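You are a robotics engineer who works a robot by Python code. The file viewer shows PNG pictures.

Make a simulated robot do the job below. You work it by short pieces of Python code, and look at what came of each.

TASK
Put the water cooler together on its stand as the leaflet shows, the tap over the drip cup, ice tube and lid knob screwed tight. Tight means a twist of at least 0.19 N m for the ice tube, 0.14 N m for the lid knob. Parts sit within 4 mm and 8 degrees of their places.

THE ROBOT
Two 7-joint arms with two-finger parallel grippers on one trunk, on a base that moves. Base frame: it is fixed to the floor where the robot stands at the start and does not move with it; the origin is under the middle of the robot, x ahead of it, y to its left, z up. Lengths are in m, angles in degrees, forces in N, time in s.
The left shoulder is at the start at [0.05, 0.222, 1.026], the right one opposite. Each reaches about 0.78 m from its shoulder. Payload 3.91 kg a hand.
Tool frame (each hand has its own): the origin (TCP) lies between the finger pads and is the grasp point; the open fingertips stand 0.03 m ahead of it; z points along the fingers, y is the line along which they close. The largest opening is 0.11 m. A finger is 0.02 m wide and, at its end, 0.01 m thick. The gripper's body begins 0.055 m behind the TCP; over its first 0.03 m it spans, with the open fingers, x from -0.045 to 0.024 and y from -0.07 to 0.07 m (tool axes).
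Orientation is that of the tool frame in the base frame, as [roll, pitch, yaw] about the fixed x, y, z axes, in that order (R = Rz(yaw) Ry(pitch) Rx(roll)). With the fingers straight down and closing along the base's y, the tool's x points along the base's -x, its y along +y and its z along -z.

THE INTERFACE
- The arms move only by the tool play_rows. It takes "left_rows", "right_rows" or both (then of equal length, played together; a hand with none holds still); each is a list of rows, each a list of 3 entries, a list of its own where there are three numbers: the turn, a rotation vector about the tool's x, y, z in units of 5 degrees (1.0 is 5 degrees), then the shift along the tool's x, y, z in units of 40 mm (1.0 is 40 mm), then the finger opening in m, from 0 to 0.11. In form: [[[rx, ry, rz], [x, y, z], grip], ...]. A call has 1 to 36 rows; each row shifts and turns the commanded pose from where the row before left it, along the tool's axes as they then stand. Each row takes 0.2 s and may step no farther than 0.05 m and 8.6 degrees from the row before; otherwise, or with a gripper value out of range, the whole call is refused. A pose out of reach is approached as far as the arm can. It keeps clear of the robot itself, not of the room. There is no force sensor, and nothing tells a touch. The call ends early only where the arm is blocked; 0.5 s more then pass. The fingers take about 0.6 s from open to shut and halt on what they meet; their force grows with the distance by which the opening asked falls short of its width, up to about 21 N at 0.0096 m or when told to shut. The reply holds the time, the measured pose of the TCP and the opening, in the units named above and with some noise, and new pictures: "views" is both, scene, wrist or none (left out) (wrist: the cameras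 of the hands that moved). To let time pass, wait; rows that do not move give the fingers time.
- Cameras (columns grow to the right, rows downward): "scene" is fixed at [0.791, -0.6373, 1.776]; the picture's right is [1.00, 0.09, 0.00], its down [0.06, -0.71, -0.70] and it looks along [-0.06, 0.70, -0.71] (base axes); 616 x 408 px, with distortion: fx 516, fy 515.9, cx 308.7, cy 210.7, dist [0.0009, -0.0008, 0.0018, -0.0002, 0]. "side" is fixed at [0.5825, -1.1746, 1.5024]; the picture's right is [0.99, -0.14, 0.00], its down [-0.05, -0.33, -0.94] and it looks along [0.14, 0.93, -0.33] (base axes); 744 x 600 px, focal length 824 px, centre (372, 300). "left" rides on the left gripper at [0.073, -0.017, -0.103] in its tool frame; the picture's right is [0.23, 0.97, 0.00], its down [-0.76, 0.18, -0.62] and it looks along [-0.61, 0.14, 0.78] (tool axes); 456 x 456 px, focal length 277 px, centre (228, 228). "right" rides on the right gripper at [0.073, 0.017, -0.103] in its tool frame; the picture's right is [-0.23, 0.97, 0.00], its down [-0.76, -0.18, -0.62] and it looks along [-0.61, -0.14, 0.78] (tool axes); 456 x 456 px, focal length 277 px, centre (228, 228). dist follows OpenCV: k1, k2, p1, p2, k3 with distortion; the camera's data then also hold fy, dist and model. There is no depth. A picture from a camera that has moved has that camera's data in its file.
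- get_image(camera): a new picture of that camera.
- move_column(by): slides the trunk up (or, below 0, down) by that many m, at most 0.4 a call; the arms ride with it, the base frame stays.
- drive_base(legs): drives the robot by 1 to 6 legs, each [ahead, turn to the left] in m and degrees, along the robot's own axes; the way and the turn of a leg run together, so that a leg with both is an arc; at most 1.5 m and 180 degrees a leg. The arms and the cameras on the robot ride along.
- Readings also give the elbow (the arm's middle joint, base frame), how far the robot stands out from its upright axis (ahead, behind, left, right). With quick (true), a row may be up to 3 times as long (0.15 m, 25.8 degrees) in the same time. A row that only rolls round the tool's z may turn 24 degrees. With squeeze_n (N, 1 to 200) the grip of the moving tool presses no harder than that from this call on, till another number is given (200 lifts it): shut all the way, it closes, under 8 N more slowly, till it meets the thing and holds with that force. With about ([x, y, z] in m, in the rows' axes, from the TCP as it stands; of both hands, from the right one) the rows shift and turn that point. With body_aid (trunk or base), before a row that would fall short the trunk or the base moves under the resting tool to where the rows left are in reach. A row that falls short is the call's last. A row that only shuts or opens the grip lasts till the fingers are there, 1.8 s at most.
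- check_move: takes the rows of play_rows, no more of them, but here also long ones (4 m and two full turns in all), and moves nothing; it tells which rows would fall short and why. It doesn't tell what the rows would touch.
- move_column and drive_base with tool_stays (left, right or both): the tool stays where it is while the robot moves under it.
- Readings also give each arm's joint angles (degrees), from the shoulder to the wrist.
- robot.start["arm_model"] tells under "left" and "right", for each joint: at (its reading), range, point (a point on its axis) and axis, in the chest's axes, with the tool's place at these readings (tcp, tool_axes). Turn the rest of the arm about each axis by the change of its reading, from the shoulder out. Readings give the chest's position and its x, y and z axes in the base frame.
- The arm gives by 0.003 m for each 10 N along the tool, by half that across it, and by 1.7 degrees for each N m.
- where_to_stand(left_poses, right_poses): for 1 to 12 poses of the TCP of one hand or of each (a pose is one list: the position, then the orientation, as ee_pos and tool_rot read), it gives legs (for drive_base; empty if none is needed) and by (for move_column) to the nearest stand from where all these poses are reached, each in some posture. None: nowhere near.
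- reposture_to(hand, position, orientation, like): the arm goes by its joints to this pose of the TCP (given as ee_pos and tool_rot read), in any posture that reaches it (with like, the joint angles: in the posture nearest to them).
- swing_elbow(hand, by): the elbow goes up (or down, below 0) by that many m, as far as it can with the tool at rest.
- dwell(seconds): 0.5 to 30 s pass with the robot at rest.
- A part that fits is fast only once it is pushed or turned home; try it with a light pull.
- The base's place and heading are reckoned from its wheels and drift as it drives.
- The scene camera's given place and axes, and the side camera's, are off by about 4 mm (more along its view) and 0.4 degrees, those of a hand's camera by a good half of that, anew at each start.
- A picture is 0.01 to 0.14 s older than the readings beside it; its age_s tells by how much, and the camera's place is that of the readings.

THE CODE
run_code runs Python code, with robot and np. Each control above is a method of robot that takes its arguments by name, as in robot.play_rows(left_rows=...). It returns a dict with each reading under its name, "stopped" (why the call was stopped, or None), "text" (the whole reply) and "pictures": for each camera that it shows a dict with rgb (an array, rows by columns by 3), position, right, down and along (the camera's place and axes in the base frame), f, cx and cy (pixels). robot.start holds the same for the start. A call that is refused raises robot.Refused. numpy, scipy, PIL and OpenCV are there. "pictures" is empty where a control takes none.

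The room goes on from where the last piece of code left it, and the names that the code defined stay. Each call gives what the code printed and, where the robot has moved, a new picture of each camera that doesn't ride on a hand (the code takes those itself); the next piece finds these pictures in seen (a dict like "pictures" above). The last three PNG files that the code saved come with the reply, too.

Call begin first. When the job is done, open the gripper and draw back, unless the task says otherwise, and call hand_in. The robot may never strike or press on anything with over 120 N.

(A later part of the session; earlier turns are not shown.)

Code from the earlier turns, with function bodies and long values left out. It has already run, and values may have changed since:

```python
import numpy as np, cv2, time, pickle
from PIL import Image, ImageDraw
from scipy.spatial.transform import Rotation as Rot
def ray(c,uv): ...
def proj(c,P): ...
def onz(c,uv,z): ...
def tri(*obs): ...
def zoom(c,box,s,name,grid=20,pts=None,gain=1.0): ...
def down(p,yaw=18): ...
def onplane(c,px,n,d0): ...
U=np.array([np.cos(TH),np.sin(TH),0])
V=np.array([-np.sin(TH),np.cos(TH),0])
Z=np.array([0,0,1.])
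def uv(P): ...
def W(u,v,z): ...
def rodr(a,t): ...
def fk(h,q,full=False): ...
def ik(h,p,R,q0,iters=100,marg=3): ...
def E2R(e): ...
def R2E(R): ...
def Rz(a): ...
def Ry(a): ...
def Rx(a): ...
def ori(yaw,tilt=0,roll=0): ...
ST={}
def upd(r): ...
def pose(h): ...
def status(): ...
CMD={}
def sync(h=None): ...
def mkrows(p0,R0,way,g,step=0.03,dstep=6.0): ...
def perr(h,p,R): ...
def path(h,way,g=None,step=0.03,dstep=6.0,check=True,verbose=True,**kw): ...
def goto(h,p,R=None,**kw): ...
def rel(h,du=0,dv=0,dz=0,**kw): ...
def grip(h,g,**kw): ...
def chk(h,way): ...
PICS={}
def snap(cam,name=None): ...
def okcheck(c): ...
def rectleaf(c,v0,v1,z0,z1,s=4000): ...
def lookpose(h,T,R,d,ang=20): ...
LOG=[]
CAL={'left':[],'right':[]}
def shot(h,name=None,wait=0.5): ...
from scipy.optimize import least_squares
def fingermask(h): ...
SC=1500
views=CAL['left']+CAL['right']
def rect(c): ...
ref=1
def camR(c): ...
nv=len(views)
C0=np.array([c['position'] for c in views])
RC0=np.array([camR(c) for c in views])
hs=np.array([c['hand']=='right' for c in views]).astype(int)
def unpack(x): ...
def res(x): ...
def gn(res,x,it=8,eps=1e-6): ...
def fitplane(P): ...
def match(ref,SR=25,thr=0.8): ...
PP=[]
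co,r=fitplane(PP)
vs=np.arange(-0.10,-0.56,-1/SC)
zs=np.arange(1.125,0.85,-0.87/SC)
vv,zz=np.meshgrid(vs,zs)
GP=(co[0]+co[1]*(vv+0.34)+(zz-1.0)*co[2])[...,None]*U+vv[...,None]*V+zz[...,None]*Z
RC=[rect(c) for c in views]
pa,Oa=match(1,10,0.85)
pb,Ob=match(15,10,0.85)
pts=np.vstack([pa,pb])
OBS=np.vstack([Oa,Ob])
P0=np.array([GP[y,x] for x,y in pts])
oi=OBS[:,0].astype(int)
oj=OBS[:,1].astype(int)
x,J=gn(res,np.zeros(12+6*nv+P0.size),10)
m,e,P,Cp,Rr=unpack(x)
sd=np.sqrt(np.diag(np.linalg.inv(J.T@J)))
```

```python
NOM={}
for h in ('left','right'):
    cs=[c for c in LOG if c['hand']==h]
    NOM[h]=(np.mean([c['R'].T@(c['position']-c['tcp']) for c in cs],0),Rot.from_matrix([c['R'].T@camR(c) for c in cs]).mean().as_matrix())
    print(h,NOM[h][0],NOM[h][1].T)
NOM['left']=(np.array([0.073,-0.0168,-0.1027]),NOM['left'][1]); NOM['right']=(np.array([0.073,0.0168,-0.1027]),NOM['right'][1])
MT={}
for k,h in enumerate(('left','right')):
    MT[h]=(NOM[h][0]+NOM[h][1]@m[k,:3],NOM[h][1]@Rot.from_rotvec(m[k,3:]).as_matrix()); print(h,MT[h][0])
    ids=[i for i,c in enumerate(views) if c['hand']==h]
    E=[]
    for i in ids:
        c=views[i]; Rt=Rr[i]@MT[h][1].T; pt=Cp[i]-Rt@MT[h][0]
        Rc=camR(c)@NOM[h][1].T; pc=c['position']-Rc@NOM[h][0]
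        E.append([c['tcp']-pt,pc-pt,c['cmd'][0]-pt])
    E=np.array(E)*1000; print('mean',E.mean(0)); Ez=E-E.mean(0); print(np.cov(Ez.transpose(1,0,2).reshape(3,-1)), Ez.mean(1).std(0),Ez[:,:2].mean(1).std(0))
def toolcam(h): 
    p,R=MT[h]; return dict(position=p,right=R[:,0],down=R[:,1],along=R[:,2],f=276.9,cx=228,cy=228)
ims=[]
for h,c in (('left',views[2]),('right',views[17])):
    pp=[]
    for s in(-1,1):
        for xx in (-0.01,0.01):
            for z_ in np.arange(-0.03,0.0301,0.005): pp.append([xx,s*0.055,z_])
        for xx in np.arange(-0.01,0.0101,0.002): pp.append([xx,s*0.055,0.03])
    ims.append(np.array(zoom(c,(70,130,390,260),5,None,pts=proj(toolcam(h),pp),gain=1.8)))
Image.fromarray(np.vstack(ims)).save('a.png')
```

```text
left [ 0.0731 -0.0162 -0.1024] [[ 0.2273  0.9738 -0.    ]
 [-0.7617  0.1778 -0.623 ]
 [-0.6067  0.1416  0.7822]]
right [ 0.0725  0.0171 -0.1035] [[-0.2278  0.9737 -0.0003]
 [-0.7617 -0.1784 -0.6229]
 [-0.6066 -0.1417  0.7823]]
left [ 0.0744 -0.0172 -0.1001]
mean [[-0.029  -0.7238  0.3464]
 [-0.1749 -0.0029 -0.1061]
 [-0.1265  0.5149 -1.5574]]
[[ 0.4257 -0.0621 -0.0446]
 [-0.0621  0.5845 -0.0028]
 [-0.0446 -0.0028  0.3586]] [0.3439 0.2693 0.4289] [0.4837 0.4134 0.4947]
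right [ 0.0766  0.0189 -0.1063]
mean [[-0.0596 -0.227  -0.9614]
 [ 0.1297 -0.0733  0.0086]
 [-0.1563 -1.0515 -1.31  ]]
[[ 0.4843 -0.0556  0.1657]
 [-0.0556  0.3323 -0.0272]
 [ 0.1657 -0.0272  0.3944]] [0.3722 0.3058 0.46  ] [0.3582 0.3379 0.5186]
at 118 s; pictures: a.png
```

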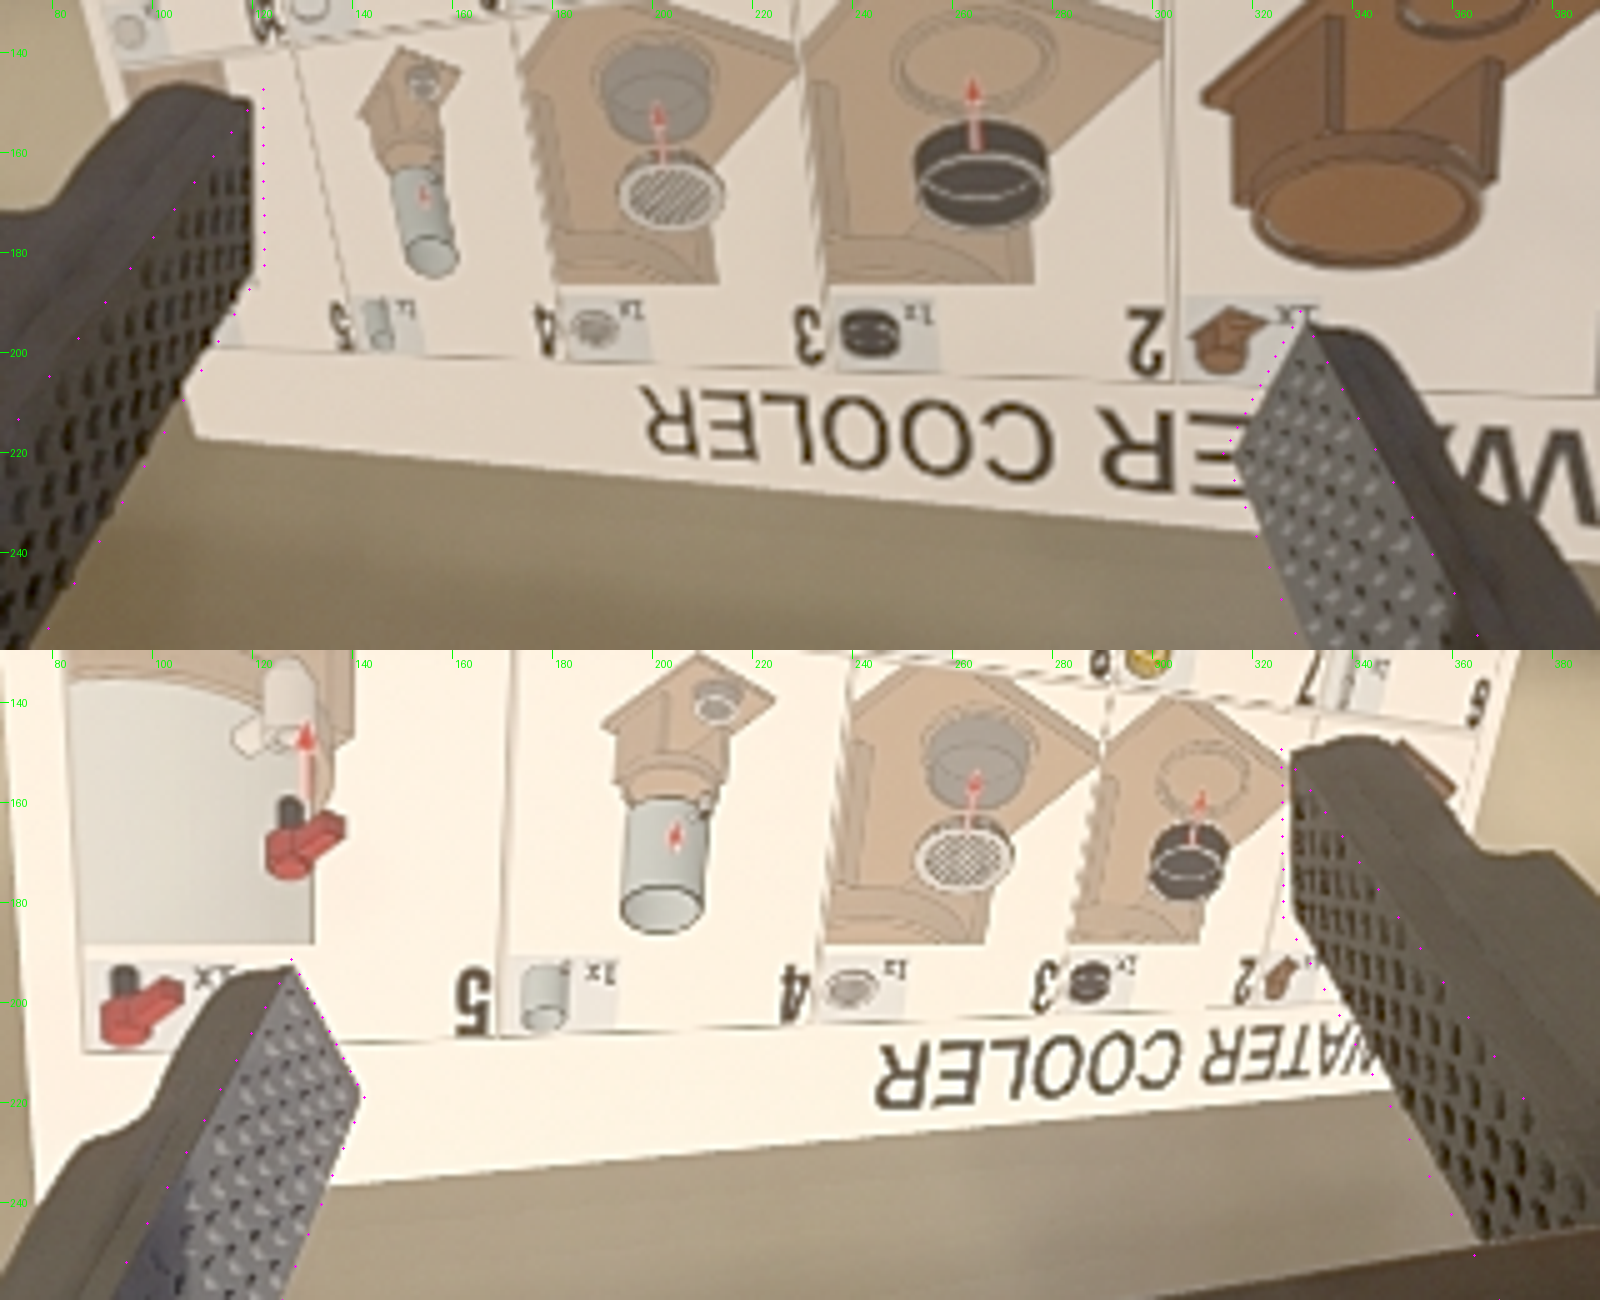

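```python
for h in ('left','right'):
    ids=[i for i,c in enumerate(views) if c['hand']==h]
    dp=np.mean([Cp[i]-Rr[i]@MT[h][1].T@MT[h][0]-views[i]['cmd'][0] for i in ids],0)
    dR=Rot.from_matrix([Rr[i]@MT[h][1].T@views[i]['cmd'][1].T for i in ids]).mean()
    print(h,dp*1000,np.degrees(dR.as_rotvec()))
    CMD[h]=(CMD[h][0]+dp,dR.as_matrix()@CMD[h][1])
BIAS={'left':[],'right':[]}
def shot(h,name=None,wait=0.5,usecmd=True):
    r=upd(robot.dwell(seconds=wait)); p,R=pose(h)
    c=dict(snap(h)); Rc=camR(c)@NOM[h][1].T; pc=c['position']-Rc@NOM[h][0]
    Rm=Rot.from_matrix([R,Rc]).mean().as_matrix(); pm=(p+pc)/2
    d=pm-CMD[h][0]; c['dev']=d; c['rdev']=np.degrees(Rot.from_matrix(Rm@CMD[h][1].T).as_rotvec())
    BIAS[h].append(np.r_[d*1000,c['rdev']])
    if usecmd and np.linalg.norm(d)<0.0022: pm=pm-d/3
    Rk=Rm@MT[h][1]
    c.update(tcp=pm,R=Rm,hand=h,w=ST[h+'_gripper_width'],cmd=CMD[h],position=pm+Rm@MT[h][0],right=Rk[:,0],down=Rk[:,1],along=Rk[:,2])
    if name: PICS[name]=c
    return c
def circ(P,r,n=72,R=None):
    a=np.linspace(0,2*np.pi,n,endpoint=False); q=np.c_[r*np.cos(a),r*np.sin(a),0*a]
    return np.asarray(P)+(q if R is None else q@R.T)
def around(c,P,half,size=600,pts=None,gain=1.3,grid=10):
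    px=proj(c,P); d=np.linalg.norm(np.asarray(P)-c['position']); hp=int(max(12,c['f']*half/((np.asarray(P)-c['position'])@c['along'])))
    b=(int(px[0])-hp,int(px[1])-hp,int(px[0])+hp,int(px[1])+hp)
    return np.array(zoom(c,b,size/(2*hp),None,grid=grid if hp<60 else 20,pts=None if pts is None else proj(c,pts),gain=gain).resize((size,size)))
def show(cs,P,half,name='a.png',pts=None,size=600,gain=1.3,ncol=3):
    ims=[around(PICS[c] if isinstance(c,str) else c,P,half,size,pts,gain) for c in cs]
    while len(ims)>ncol and len(ims)%ncol: ims.append(ims[0]*0)
    Image.fromarray(np.vstack([np.hstack(ims[i:i+ncol]) for i in range(0,len(ims),ncol)])).save(name)
goto('right',W(0.78,-0.68,1.2),ori(0,10))
goto('left',W(0.90,-0.08,1.08),ori(0,10)); shot('left','c1')
goto('left',W(0.86,-0.05,1.0),ori(0,25)); shot('left','c2')
goto('left',W(0.92,-0.12,1.02),ori(45,20)); shot('left','c3')
goto('left',W(0.86,-0.15,1.12),ori(0,10))
goto('left',W(0.86,-0.33,1.14),ori(0,0)); shot('left','s1')
goto('left',W(0.82,-0.26,1.10),ori(-40,15)); shot('left','s2')
goto('left',W(0.78,-0.35,1.06),ori(0,15)); shot('left','s3')
Image.fromarray(np.vstack([np.hstack([PICS[a+str(i)]['rgb'][:300] for i in (1,2,3)]) for a in 'cs'])).resize((1824,800),Image.BICUBIC).save('a.png')
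print(np.array(BIAS['left']))
```

```text
left [ 0.1265 -0.5149  1.5574] [-0.1506 -0.0399  0.0472]
right [0.1563 1.0515 1.31  ] [ 0.004  -0.1344  0.0112]
right at [ 0.7801 -0.6818  1.1997] err mm [ 0.1 -1.8 -0.3] deg [0.1 0.1 0.2] w 0.11 q [ 148   61 -114  115  -62   97 -128]
left at [ 0.9005 -0.081   1.0804] err mm [ 0.5 -1.   0.4] deg [ 0.2 -0.2  0. ] w 0.11 q [ 128   59 -124   96  103  -79   31]
left at [ 0.8595 -0.0491  1.0003] err mm [-0.5  0.9  0.3] deg [ 0.3  0.1 -0. ] w 0.11 q [ 122   81 -124  117   78  -65   38]
left at [ 0.9187 -0.12    1.0212] err mm [-1.3 -0.   1.2] deg [-0.1  0.3  0.2] w 0.11 q [ 113   51 -116  100   83  -81   94]
left at [ 0.8595 -0.1502  1.1205] err mm [-0.5 -0.2  0.5] deg [ 0.1 -0.2  0.1] w 0.11 q [ 125   58 -108  106  103  -90   46]
left at [ 0.8599 -0.3305  1.1394] err mm [-0.1 -0.5 -0.6] deg [-0.1 -0.   0.2] w 0.11 q [ 121   26 -102   91  118  -92   62]
left at [ 0.8196 -0.2606  1.1006] err mm [-0.4 -0.6  0.6] deg [ 0.1 -0.1 -0.2] w 0.11 q [118  52 -99 119 104 -80  26]
left at [ 0.7795 -0.3488  1.0603] err mm [-0.5  1.2  0.3] deg [0.3 0.1 0.4] w 0.11 q [ 120   29 -104  124   97  -77   92]
[[-1.0707  0.2423  0.0489  0.1204 -0.1854 -0.035 ]
 [-0.4467  0.8659 -0.2465  0.1586  0.2242 -0.0446]
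 [-0.3188 -0.858  -0.5341 -0.0164  0.1304 -0.0105]
 [ 0.0494  0.4182 -0.9695 -0.1165 -0.1285  0.1143]
 [-0.0677 -0.7805  0.3952  0.2242  0.0163 -0.1788]
 [-0.2281  0.632   0.616   0.1627  0.0555  0.1887]]
at 135 s; pictures: scene, side, a.png
```

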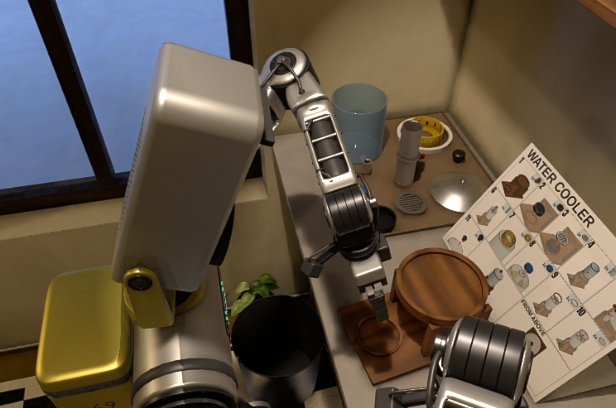

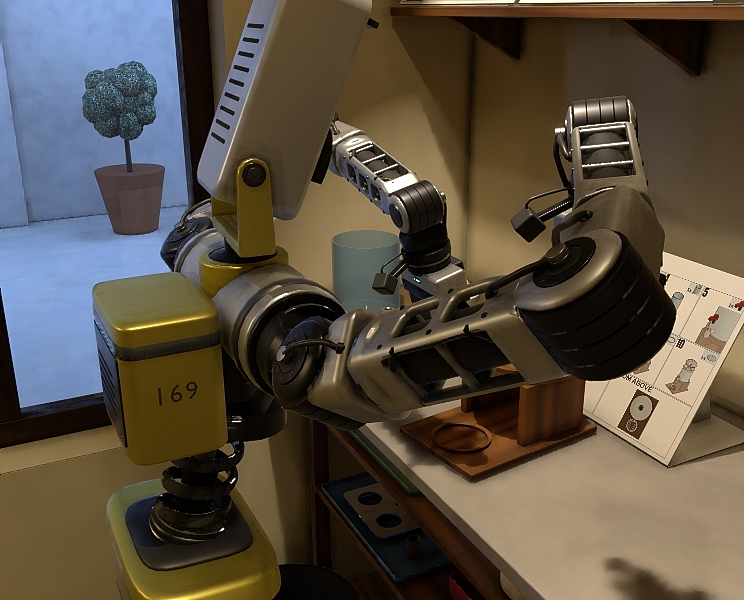

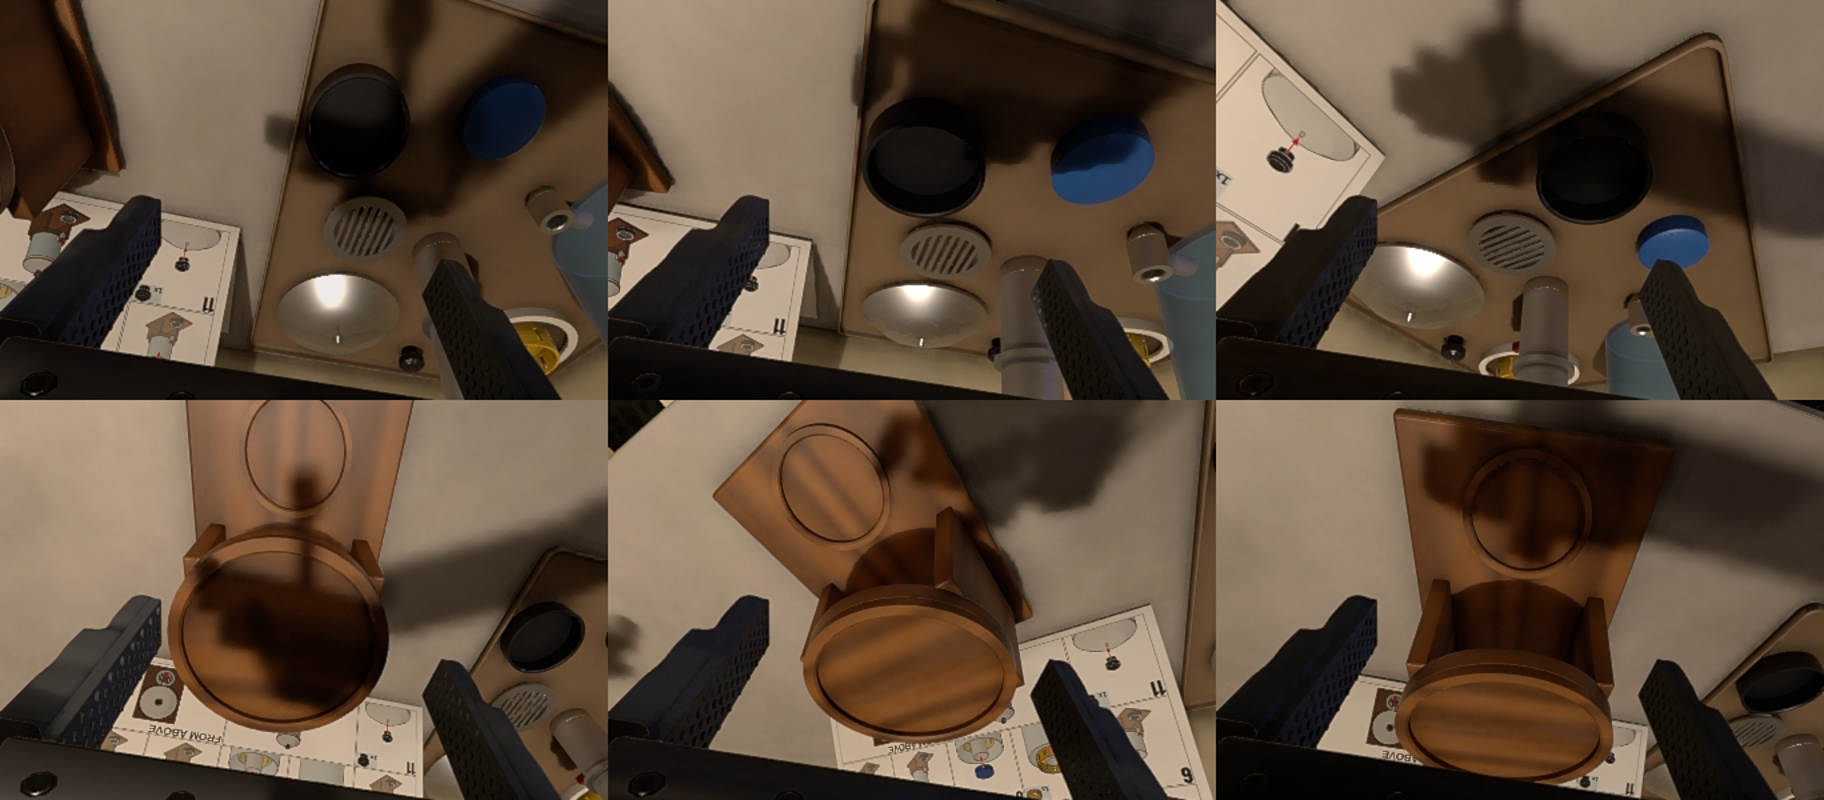

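```python
k=0.75
for n,obs in [('cup',[('c1',(357,125)),('c2',(923-608,167)),('c3',(1594-1216,177))]),('grate',[('c1',(365,229)),('c2',(946-608,250)),('c3',(1512-1216,242))]),
  ('ring',[('s1',(296,55)),('s2',(834-608,86)),('s3',(1527-1216,112))]),('top',[('s1',(278,234)),('s2',(911-608,275)),('s3',(1504-1216,322))]),
  ('stud',[('c1',(338,340)),('c2',(921-608,342)),('c3',(1410-1216,317))]),('taphole',[('c1',(555,217)),('c2',(1153-608,274)),('c3',(1643-1216,328))]),
  ('boardFR',[('s2',(713-608,96)),('s3',(1395-1216,11))])]:
    P,e=tri(*[(PICS[a],(b[0]*k,b[1]*k)) for a,b in obs]); print(n,uv(P),e)
def topview(c,cen,half,z,size=600,gain=1.6,circles=(),ticks=0.01):
    c=PICS[c] if isinstance(c,str) else c
    t=(np.arange(size)+0.5)/size*2*half-half
    vv,uu=np.meshgrid(cen[1]-t,cen[0]-t)
    px=proj(c,uu[...,None]*U+vv[...,None]*V+z*Z).astype(np.float32)
    rgb=(255*(c['rgb']/255.)**(1/gain)).astype(np.uint8)
    im=Image.fromarray(cv2.remap(rgb,px[...,0],px[...,1],cv2.INTER_CUBIC)); d=ImageDraw.Draw(im); s=size/(2*half)
    for a in np.arange(np.ceil((cen[1]-half)/ticks),(cen[1]+half)/ticks):
        X=(cen[1]+half-a*ticks)*s; d.line([(X,0),(X,7)],fill=(0,255,0)); 
        if a%2==0: d.text((X-12,8),'%d'%round(a*ticks*1000),fill=(0,255,0))
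    for a in np.arange(np.ceil((cen[0]-half)/ticks),(cen[0]+half)/ticks):
        Y=(cen[0]+half-a*ticks)*s; d.line([(0,Y),(7,Y)],fill=(0,255,0)); d.text((9,Y-5),'%d'%round(a*ticks*1000),fill=(0,255,0))
    for (cu,cv,r) in circles:
        for a in np.linspace(0,2*np.pi,48,endpoint=False):
            X=(cen[1]+half-cv-r*np.sin(a))*s; Y=(cen[0]+half-cu-r*np.cos(a))*s; d.ellipse([X-1,Y-1,X+1,Y+1],fill=(255,0,255))
    return np.array(im)
def tops(cs,cen,half,z,name='a.png',**kw):
    ims=[topview(c,cen,half,z,**kw) for c in cs]
    while len(ims)>3 and len(ims)%3: ims.append(ims[0]*0)
    Image.fromarray(np.vstack([np.hstack(ims[i:i+3]) for i in range(0,len(ims),3)])).save(name)
```

```text
cup [ 0.9215 -0.0405  0.8723] [array([-0. , -0.1]), array([0.1, 0.1]), array([-0.,  0.])]
grate [1.0229 0.0044 0.8575] [array([ 0.1, -0.4]), array([-0.2, -0.7]), array([-0.4,  1. ])]
ring [ 0.8185 -0.3468  0.8555] [array([ 0.2, -0.5]), array([0.4, 0.5]), array([-0.2, -0.2])]
top [ 0.935  -0.3324  0.9694] [array([1.4, 3.7]), array([-2.9, -2.8]), array([-0.2,  0.4])]
stud [1.1615 0.0171 0.8977] [array([ 0. , -0.3]), array([0.1, 0.1]), array([-0.3,  0.2])]
taphole [0.9437 0.1407 0.8993] [array([0.6, 1.1]), array([-1.5, -1.4]), array([0.7, 0.3])]
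boardFR [ 0.7768 -0.4407  0.8624] [array([-0.2, -0.6]), array([-0.3,  0.8])]
at 135 s; pictures: none, as the robot has not moved
```

```python
from scipy.ndimage import map_coordinates, gaussian_filter
def fmask(c):
    h=c['hand']; tc=toolcam(h); m=np.full((456,456),255,np.uint8)
    for s in(-1,1):
        y0=s*(c['w']/2-0.001)
        pp=[[x_,y0+s*t,z_] for x_ in(-0.012,0.012) for (t,z_) in((0,0.032),(0.013,0.032),(0.022,0.0),(0.024,-0.05),(0,-0.05))]
        cv2.fillConvexPoly(m,cv2.convexHull(proj(tc,pp).astype(np.int32)),0)
    poly=np.array([(0,245),(455,308),(455,455),(0,455)])
    if h=='right': poly[:,0]=455-poly[:,0]
    cv2.fillPoly(m,[poly],0); m[:2]=0; m[:,:2]=0; m[:,-2:]=0
    return m
def fitcirc(cs,u,v,z,r,sr=(4,2.5,1.5),fix=(),sel=None,pol=0,verbose=True,thr=0.02):
    cs=[PICS[c] if isinstance(c,str) else c for c in cs]
    x=np.array([u,v,z,r],float); a=np.linspace(0,2*np.pi,120,endpoint=False)
    ims=[[gaussian_filter(np.log(c['rgb'][...,k].astype(float)+15),0.6) for k in range(3)] for c in cs]; ms=[fmask(c) for c in cs]
    def pts(x,a): return (x[0]+x[3]*np.cos(a))[:,None]*U+(x[1]+x[3]*np.sin(a))[:,None]*V+x[2]*Z
    free=[i for i in range(4) if 'uvzr'[i] not in fix]
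    for s in sr:
        obs=[]
        for c,im,mk in zip(cs,ims,ms):
            p=proj(c,pts(x,a)); t=proj(c,pts(x,a+0.01))-p; n=np.c_[t[:,1],-t[:,0]]; n/=np.linalg.norm(n,axis=1)[:,None]
            n*=np.sign(((p-p.mean(0))*n).sum(1))[:,None]
            ts=np.arange(-s-0.25,s+0.26,0.125); q=p[:,None]+ts[None,:,None]*n[:,None]
            pr=np.array([map_coordinates(i,[q[...,1],q[...,0]],order=3,mode='nearest') for i in im])
            gg=np.gradient(pr,0.125,axis=2)
            g=np.linalg.norm(gg,axis=0) if pol==0 else pol*gg.sum(0)/1.7
            k=g.argmax(1); ok=(k>0)&(k<len(ts)-1)&(g.max(1)>thr)&(map_coordinates(mk,[p[:,1],p[:,0]],order=0)>0)
            if sel:
                cu=uv(c['position']); az=np.arctan2(cu[1]-x[1],cu[0]-x[0]); co_=np.cos(a-az)
                ok&=(co_>=sel[0])&(co_<=sel[1])
            obs.append((c,a[ok],n[ok],(p+ts[k][:,None]*n)[ok]))
        def f(y):
            xx=x.copy(); xx[free]=y
            return np.concatenate([((proj(c,pts(xx,aa))-q)*n).sum(1) for c,aa,n,q in obs])
        so=least_squares(f,x[free],loss='cauchy',f_scale=0.4,x_scale=0.001); x[free]=so.x
    if verbose: print('circle uvzr',x.round(4),'n',[len(o[1]) for o in obs],'mad',np.median(np.abs(so.fun)).round(2))
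    return x
C3=['c1','c2','c3','tray1']; S3=['s1','s2','s3']
tops(C3[:3],(0.9215,-0.0405),0.055,0.8723,'a.png',gain=2.2)
tops(C3[:3],(1.0229,0.0044),0.055,0.8575,'b.png')
tops(S3,(0.8185,-0.3468),0.055,0.864,'c.png')
```

```text
at 135 s; pictures: a.png, b.png, c.png
```

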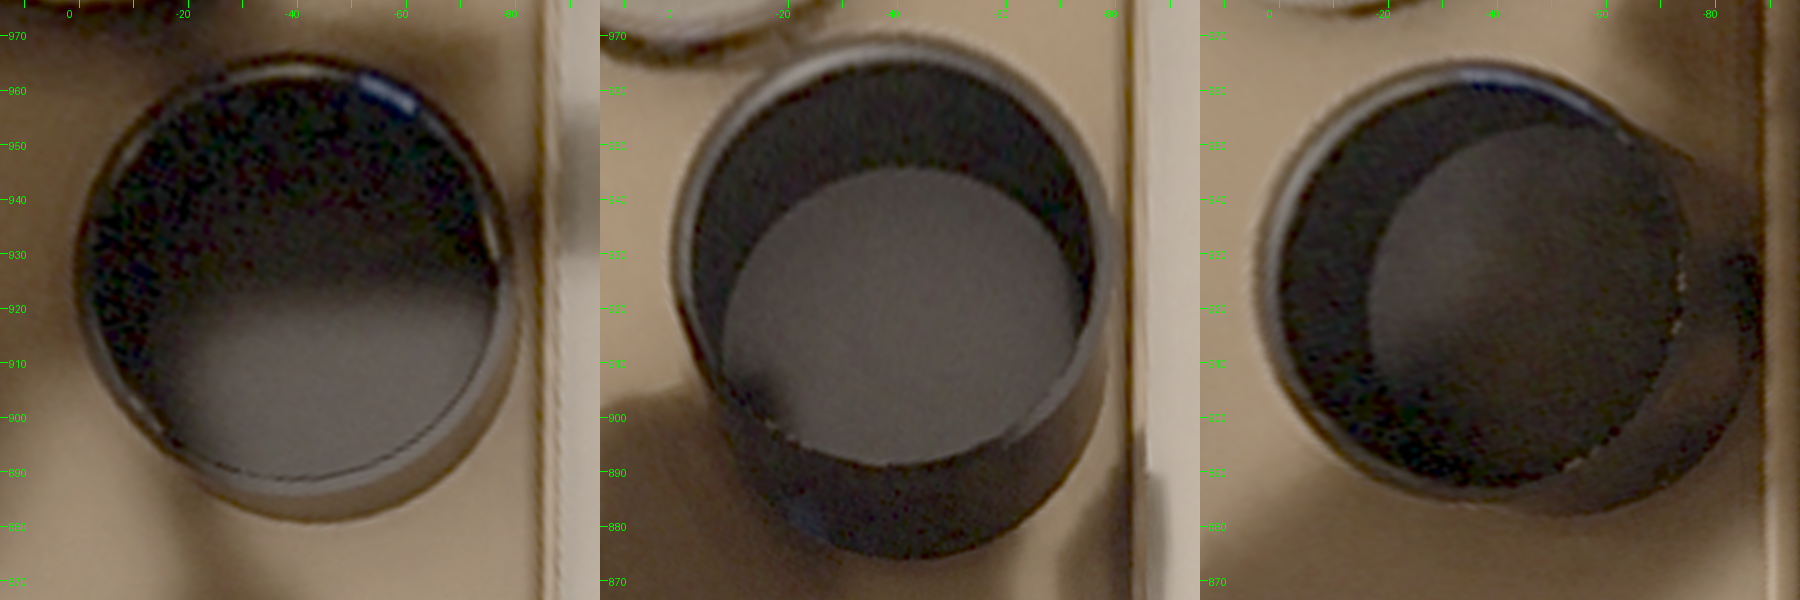

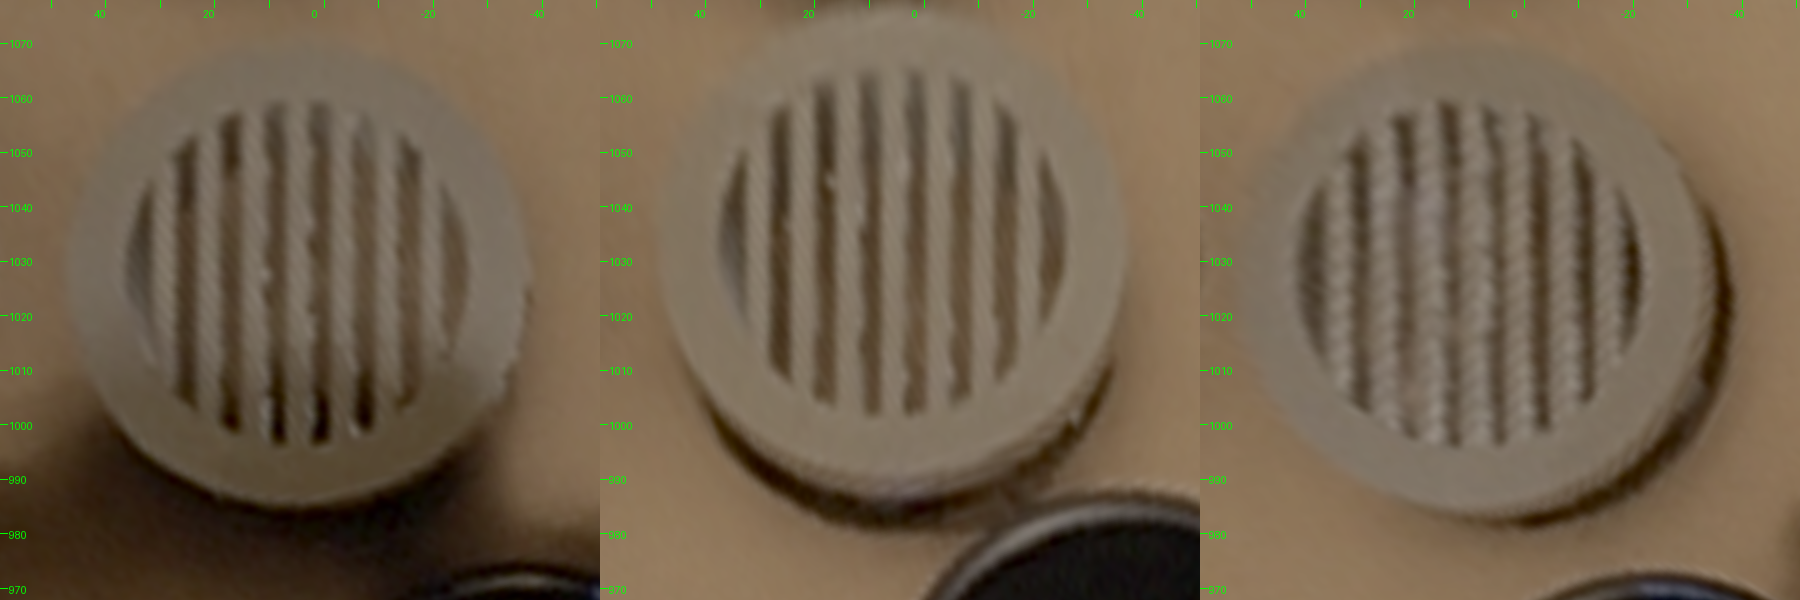

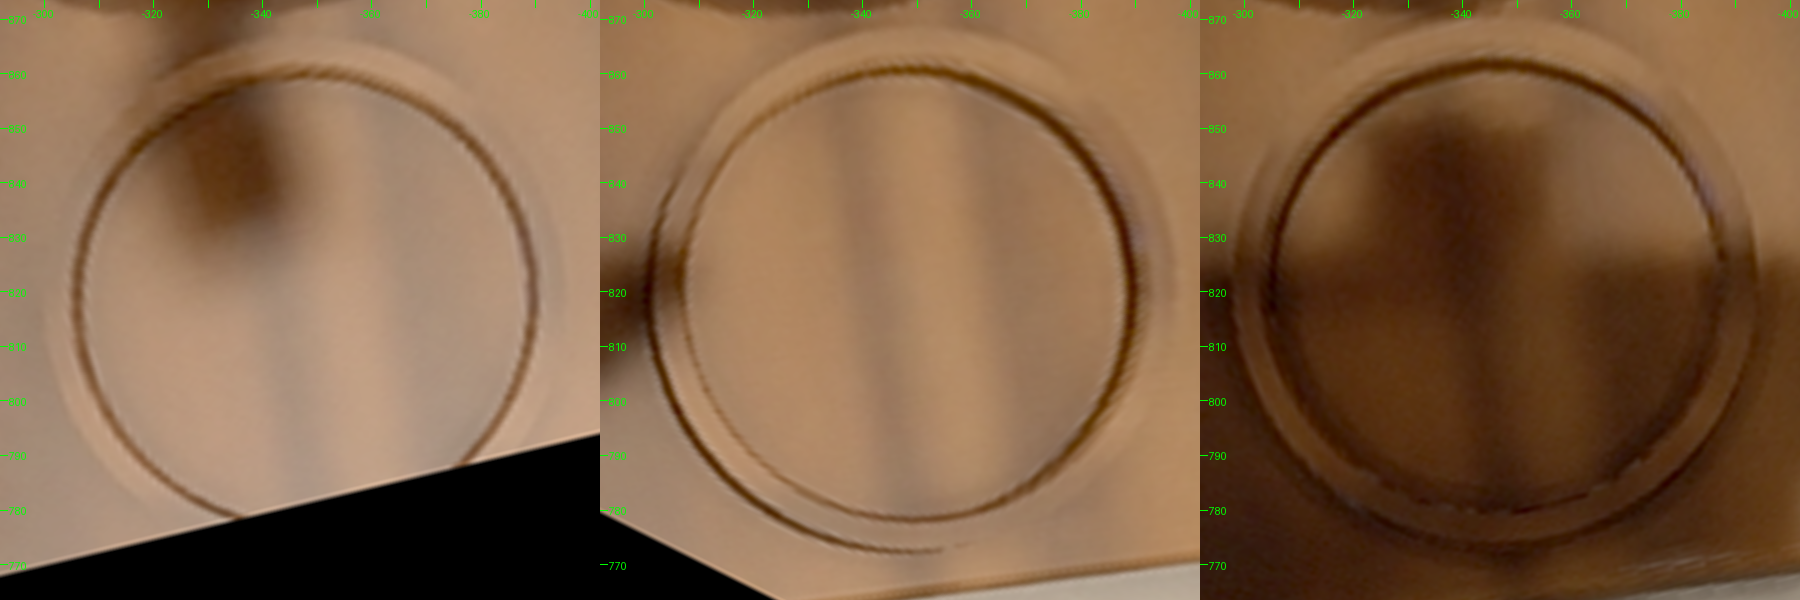

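```python
cup=fitcirc(C3,0.924,-0.041,0.877,0.039,pol=1,sel=(-1,0.1),sr=(3,2,1.5))
cupb=fitcirc(C3,cup[0],cup[1],0.852,cup[3],fix='uvr',pol=1,sel=(0.3,1))
gr=fitcirc(C3,1.023,0.003,0.863,0.041,sr=(2,1.5,1))
gr2=fitcirc(C3,1.023,0.003,0.863,0.0305,sr=(2,1.5,1),pol=1)
ring=fitcirc(S3,0.819,-0.348,0.866,0.0425,pol=1,sr=(2,1.5,1))
ring2=fitcirc(S3,0.819,-0.348,0.863,0.041,pol=-1,sr=(2,1.5,1),sel=(-1,0))
top=fitcirc(S3,0.935,-0.333,0.98,0.081,sr=(5,3,2),sel=(-1,0.2))
tops(C3[:3],cup[:2],0.055,cup[2],'a.png',gain=2.2,circles=[cup[[0,1,3]]])
tops(C3[:3],gr2[:2],0.055,gr2[2],'b.png',circles=[gr2[[0,1,3]],gr[[0,1,3]]])
tops(S3,top[:2],0.1,top[2],'c.png',circles=[top[[0,1,3]]])
```

```text
Traceback (most recent call last):
  File "code24", line 2, in <module>
    cup=fitcirc(C3,0.924,-0.041,0.877,0.039,pol=1,sel=(-1,0.1),sr=(3,2,1.5))
  File "code23", line 16, in fitcirc
    ims=[[gaussian_filter(np.log(c['rgb'][...,k].astype(float)+15),0.6) for k in range(3)] for c in cs]; ms=[fmask(c) for c in cs]
                                                                                                             ~~~~~^^^
  File "code23", line 4, in fmask
    h=c['hand']; tc=toolcam(h); m=np.full((456,456),255,np.uint8)
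      ~^^^^^^^^
KeyError: 'hand'
at 135 s; pictures: none, as the robot has not moved
```

```python
def recal(c,h,w=0.11):
    c=dict(c); Rm=camR(c)@NOM[h][1].T; pm=c['position']-Rm@NOM[h][0]; Rk=Rm@MT[h][1]
    c.update(tcp=pm,R=Rm,hand=h,w=w,position=pm+Rm@MT[h][0],right=Rk[:,0],down=Rk[:,1],along=Rk[:,2]); return c
for n in ('tray1','tray2'): PICS[n]=recal(PICS[n],'left')
cup=fitcirc(C3,0.924,-0.041,0.877,0.039,pol=1,sel=(-1,0.1),sr=(3,2,1.5))
cupb=fitcirc(C3,cup[0],cup[1],0.852,cup[3],fix='uvr',pol=1,sel=(0.3,1))
gr=fitcirc(C3,1.023,0.003,0.863,0.041,sr=(2,1.5,1))
gr2=fitcirc(C3,1.023,0.003,0.863,0.0305,sr=(2,1.5,1),pol=1)
ring=fitcirc(S3,0.819,-0.348,0.866,0.0425,pol=1,sr=(2,1.5,1))
ring2=fitcirc(S3,0.819,-0.348,0.863,0.041,pol=-1,sr=(2,1.5,1),sel=(-1,0))
top=fitcirc(S3,0.935,-0.333,0.98,0.081,sr=(5,3,2),sel=(-1,0.2))
tops(C3[:3],cup[:2],0.055,cup[2],'a.png',gain=2.2,circles=[cup[[0,1,3]]])
tops(C3[:3],gr2[:2],0.055,gr2[2],'b.png',circles=[gr2[[0,1,3]],gr[[0,1,3]]])
tops(S3,top[:2],0.1,top[2],'c.png',circles=[top[[0,1,3]]])
```

```text
circle uvzr [ 0.9208 -0.0414  0.876   0.0398] n [52, 56, 53, 54] mad 0.51
circle uvzr [ 0.9208 -0.0414  0.856   0.0398] n [24, 34, 39, 31] mad 0.63
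circle uvzr [1.0223 0.0031 0.865  0.0415] n [113, 87, 88, 110] mad 0.32
circle uvzr [1.0222 0.0026 0.8655 0.0306] n [86, 96, 93, 76] mad 0.28
circle uvzr [ 0.8184 -0.3465  0.8686  0.0414] n [64, 118, 100] mad 0.17
circle uvzr [ 0.8186 -0.3468  0.8666  0.04  ] n [52, 60, 59] mad 0.15
circle uvzr [ 0.9381 -0.3313  0.9856  0.0745] n [67, 61, 28] mad 0.27
at 135 s; pictures: a.png, b.png, c.png
```

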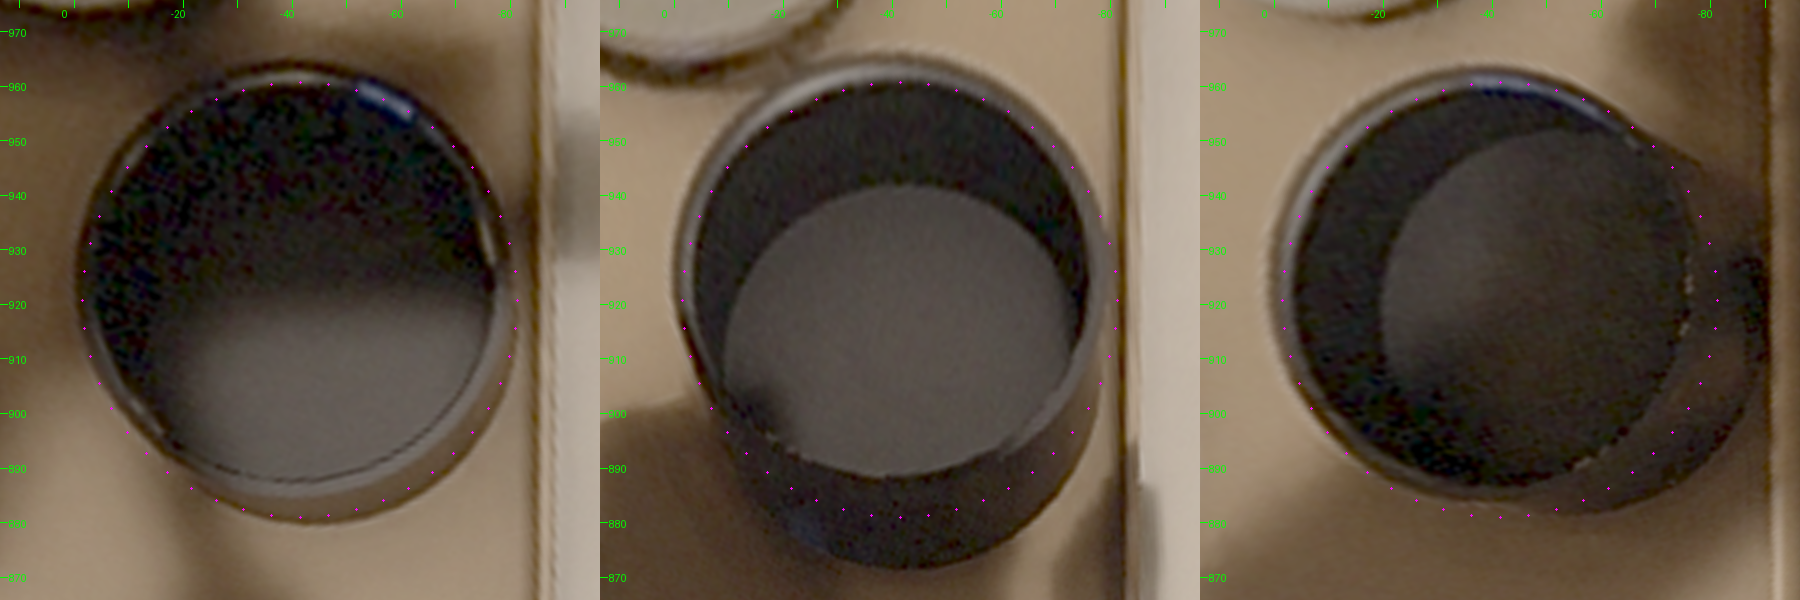

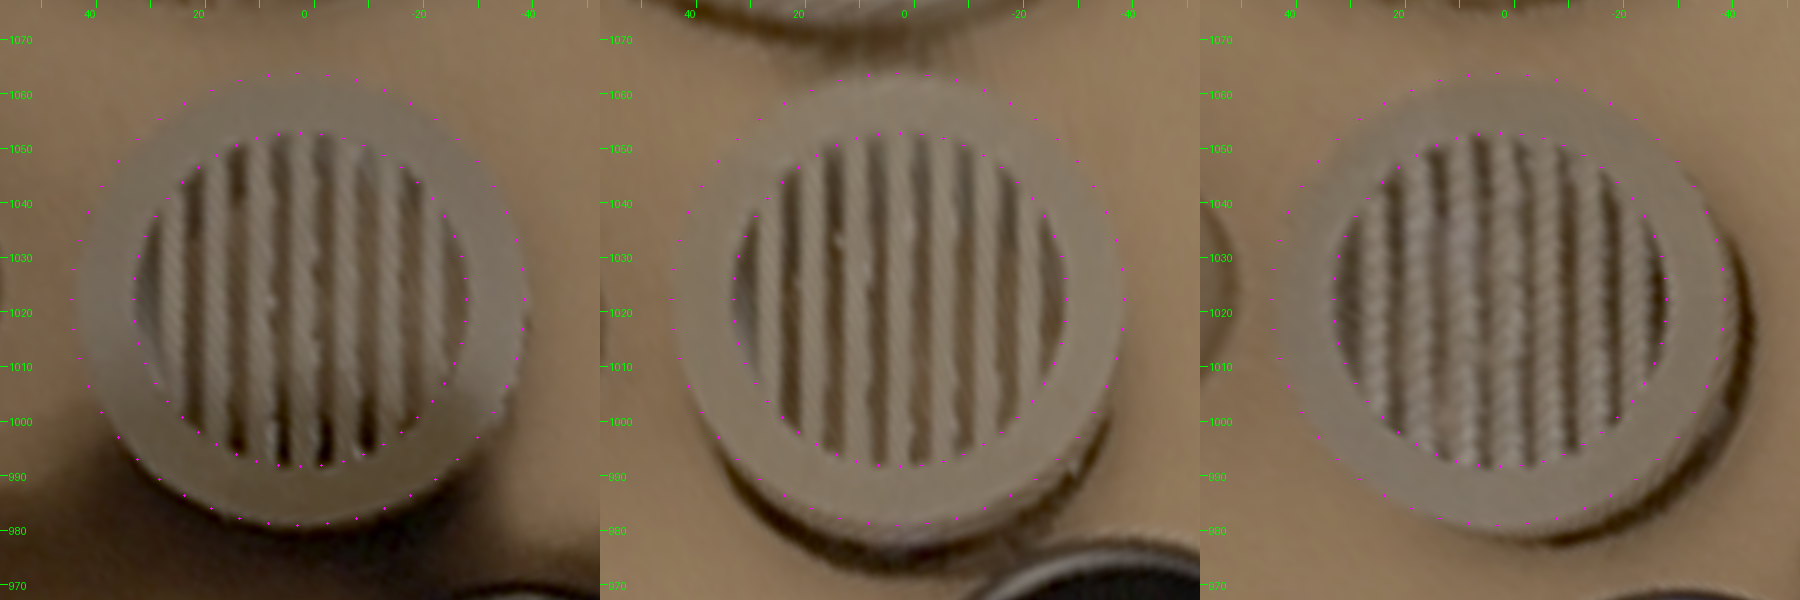

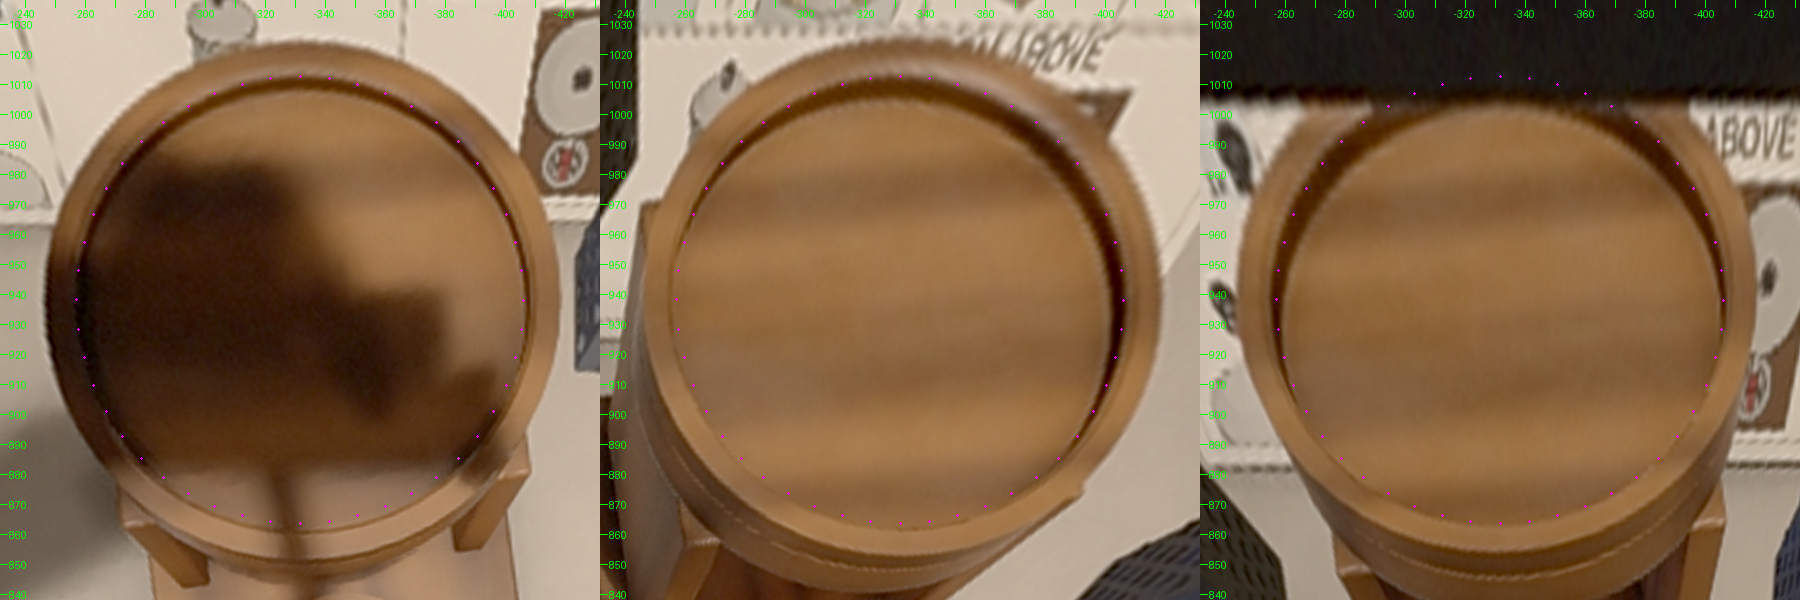

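```python
cupi=fitcirc(C3,0.9245,-0.040,0.876,0.0365,sr=(1.5,1,1))
cupo=fitcirc(C3,0.9245,-0.040,0.8765,0.0397,pol=1,sel=(-1,0.0),sr=(1.5,1,1),fix='z')
cupb=fitcirc(C3,cupi[0],cupi[1],0.852,0.0395,fix='uvr',pol=1,sel=(0.3,1))
tops(['tray1','c1'],(1.03,0.1),0.28,0.87,'a.png',size=900,ticks=0.02)
```

```text
circle uvzr [ 0.9233 -0.0402  0.8773  0.0362] n [104, 115, 106, 95] mad 0.38
circle uvzr [ 0.924  -0.04    0.8765  0.0405] n [59, 52, 55, 38] mad 0.28
circle uvzr [ 0.9233 -0.0402  0.8571  0.0395] n [46, 47, 42, 46] mad 0.5
at 135 s; pictures: a.png
```

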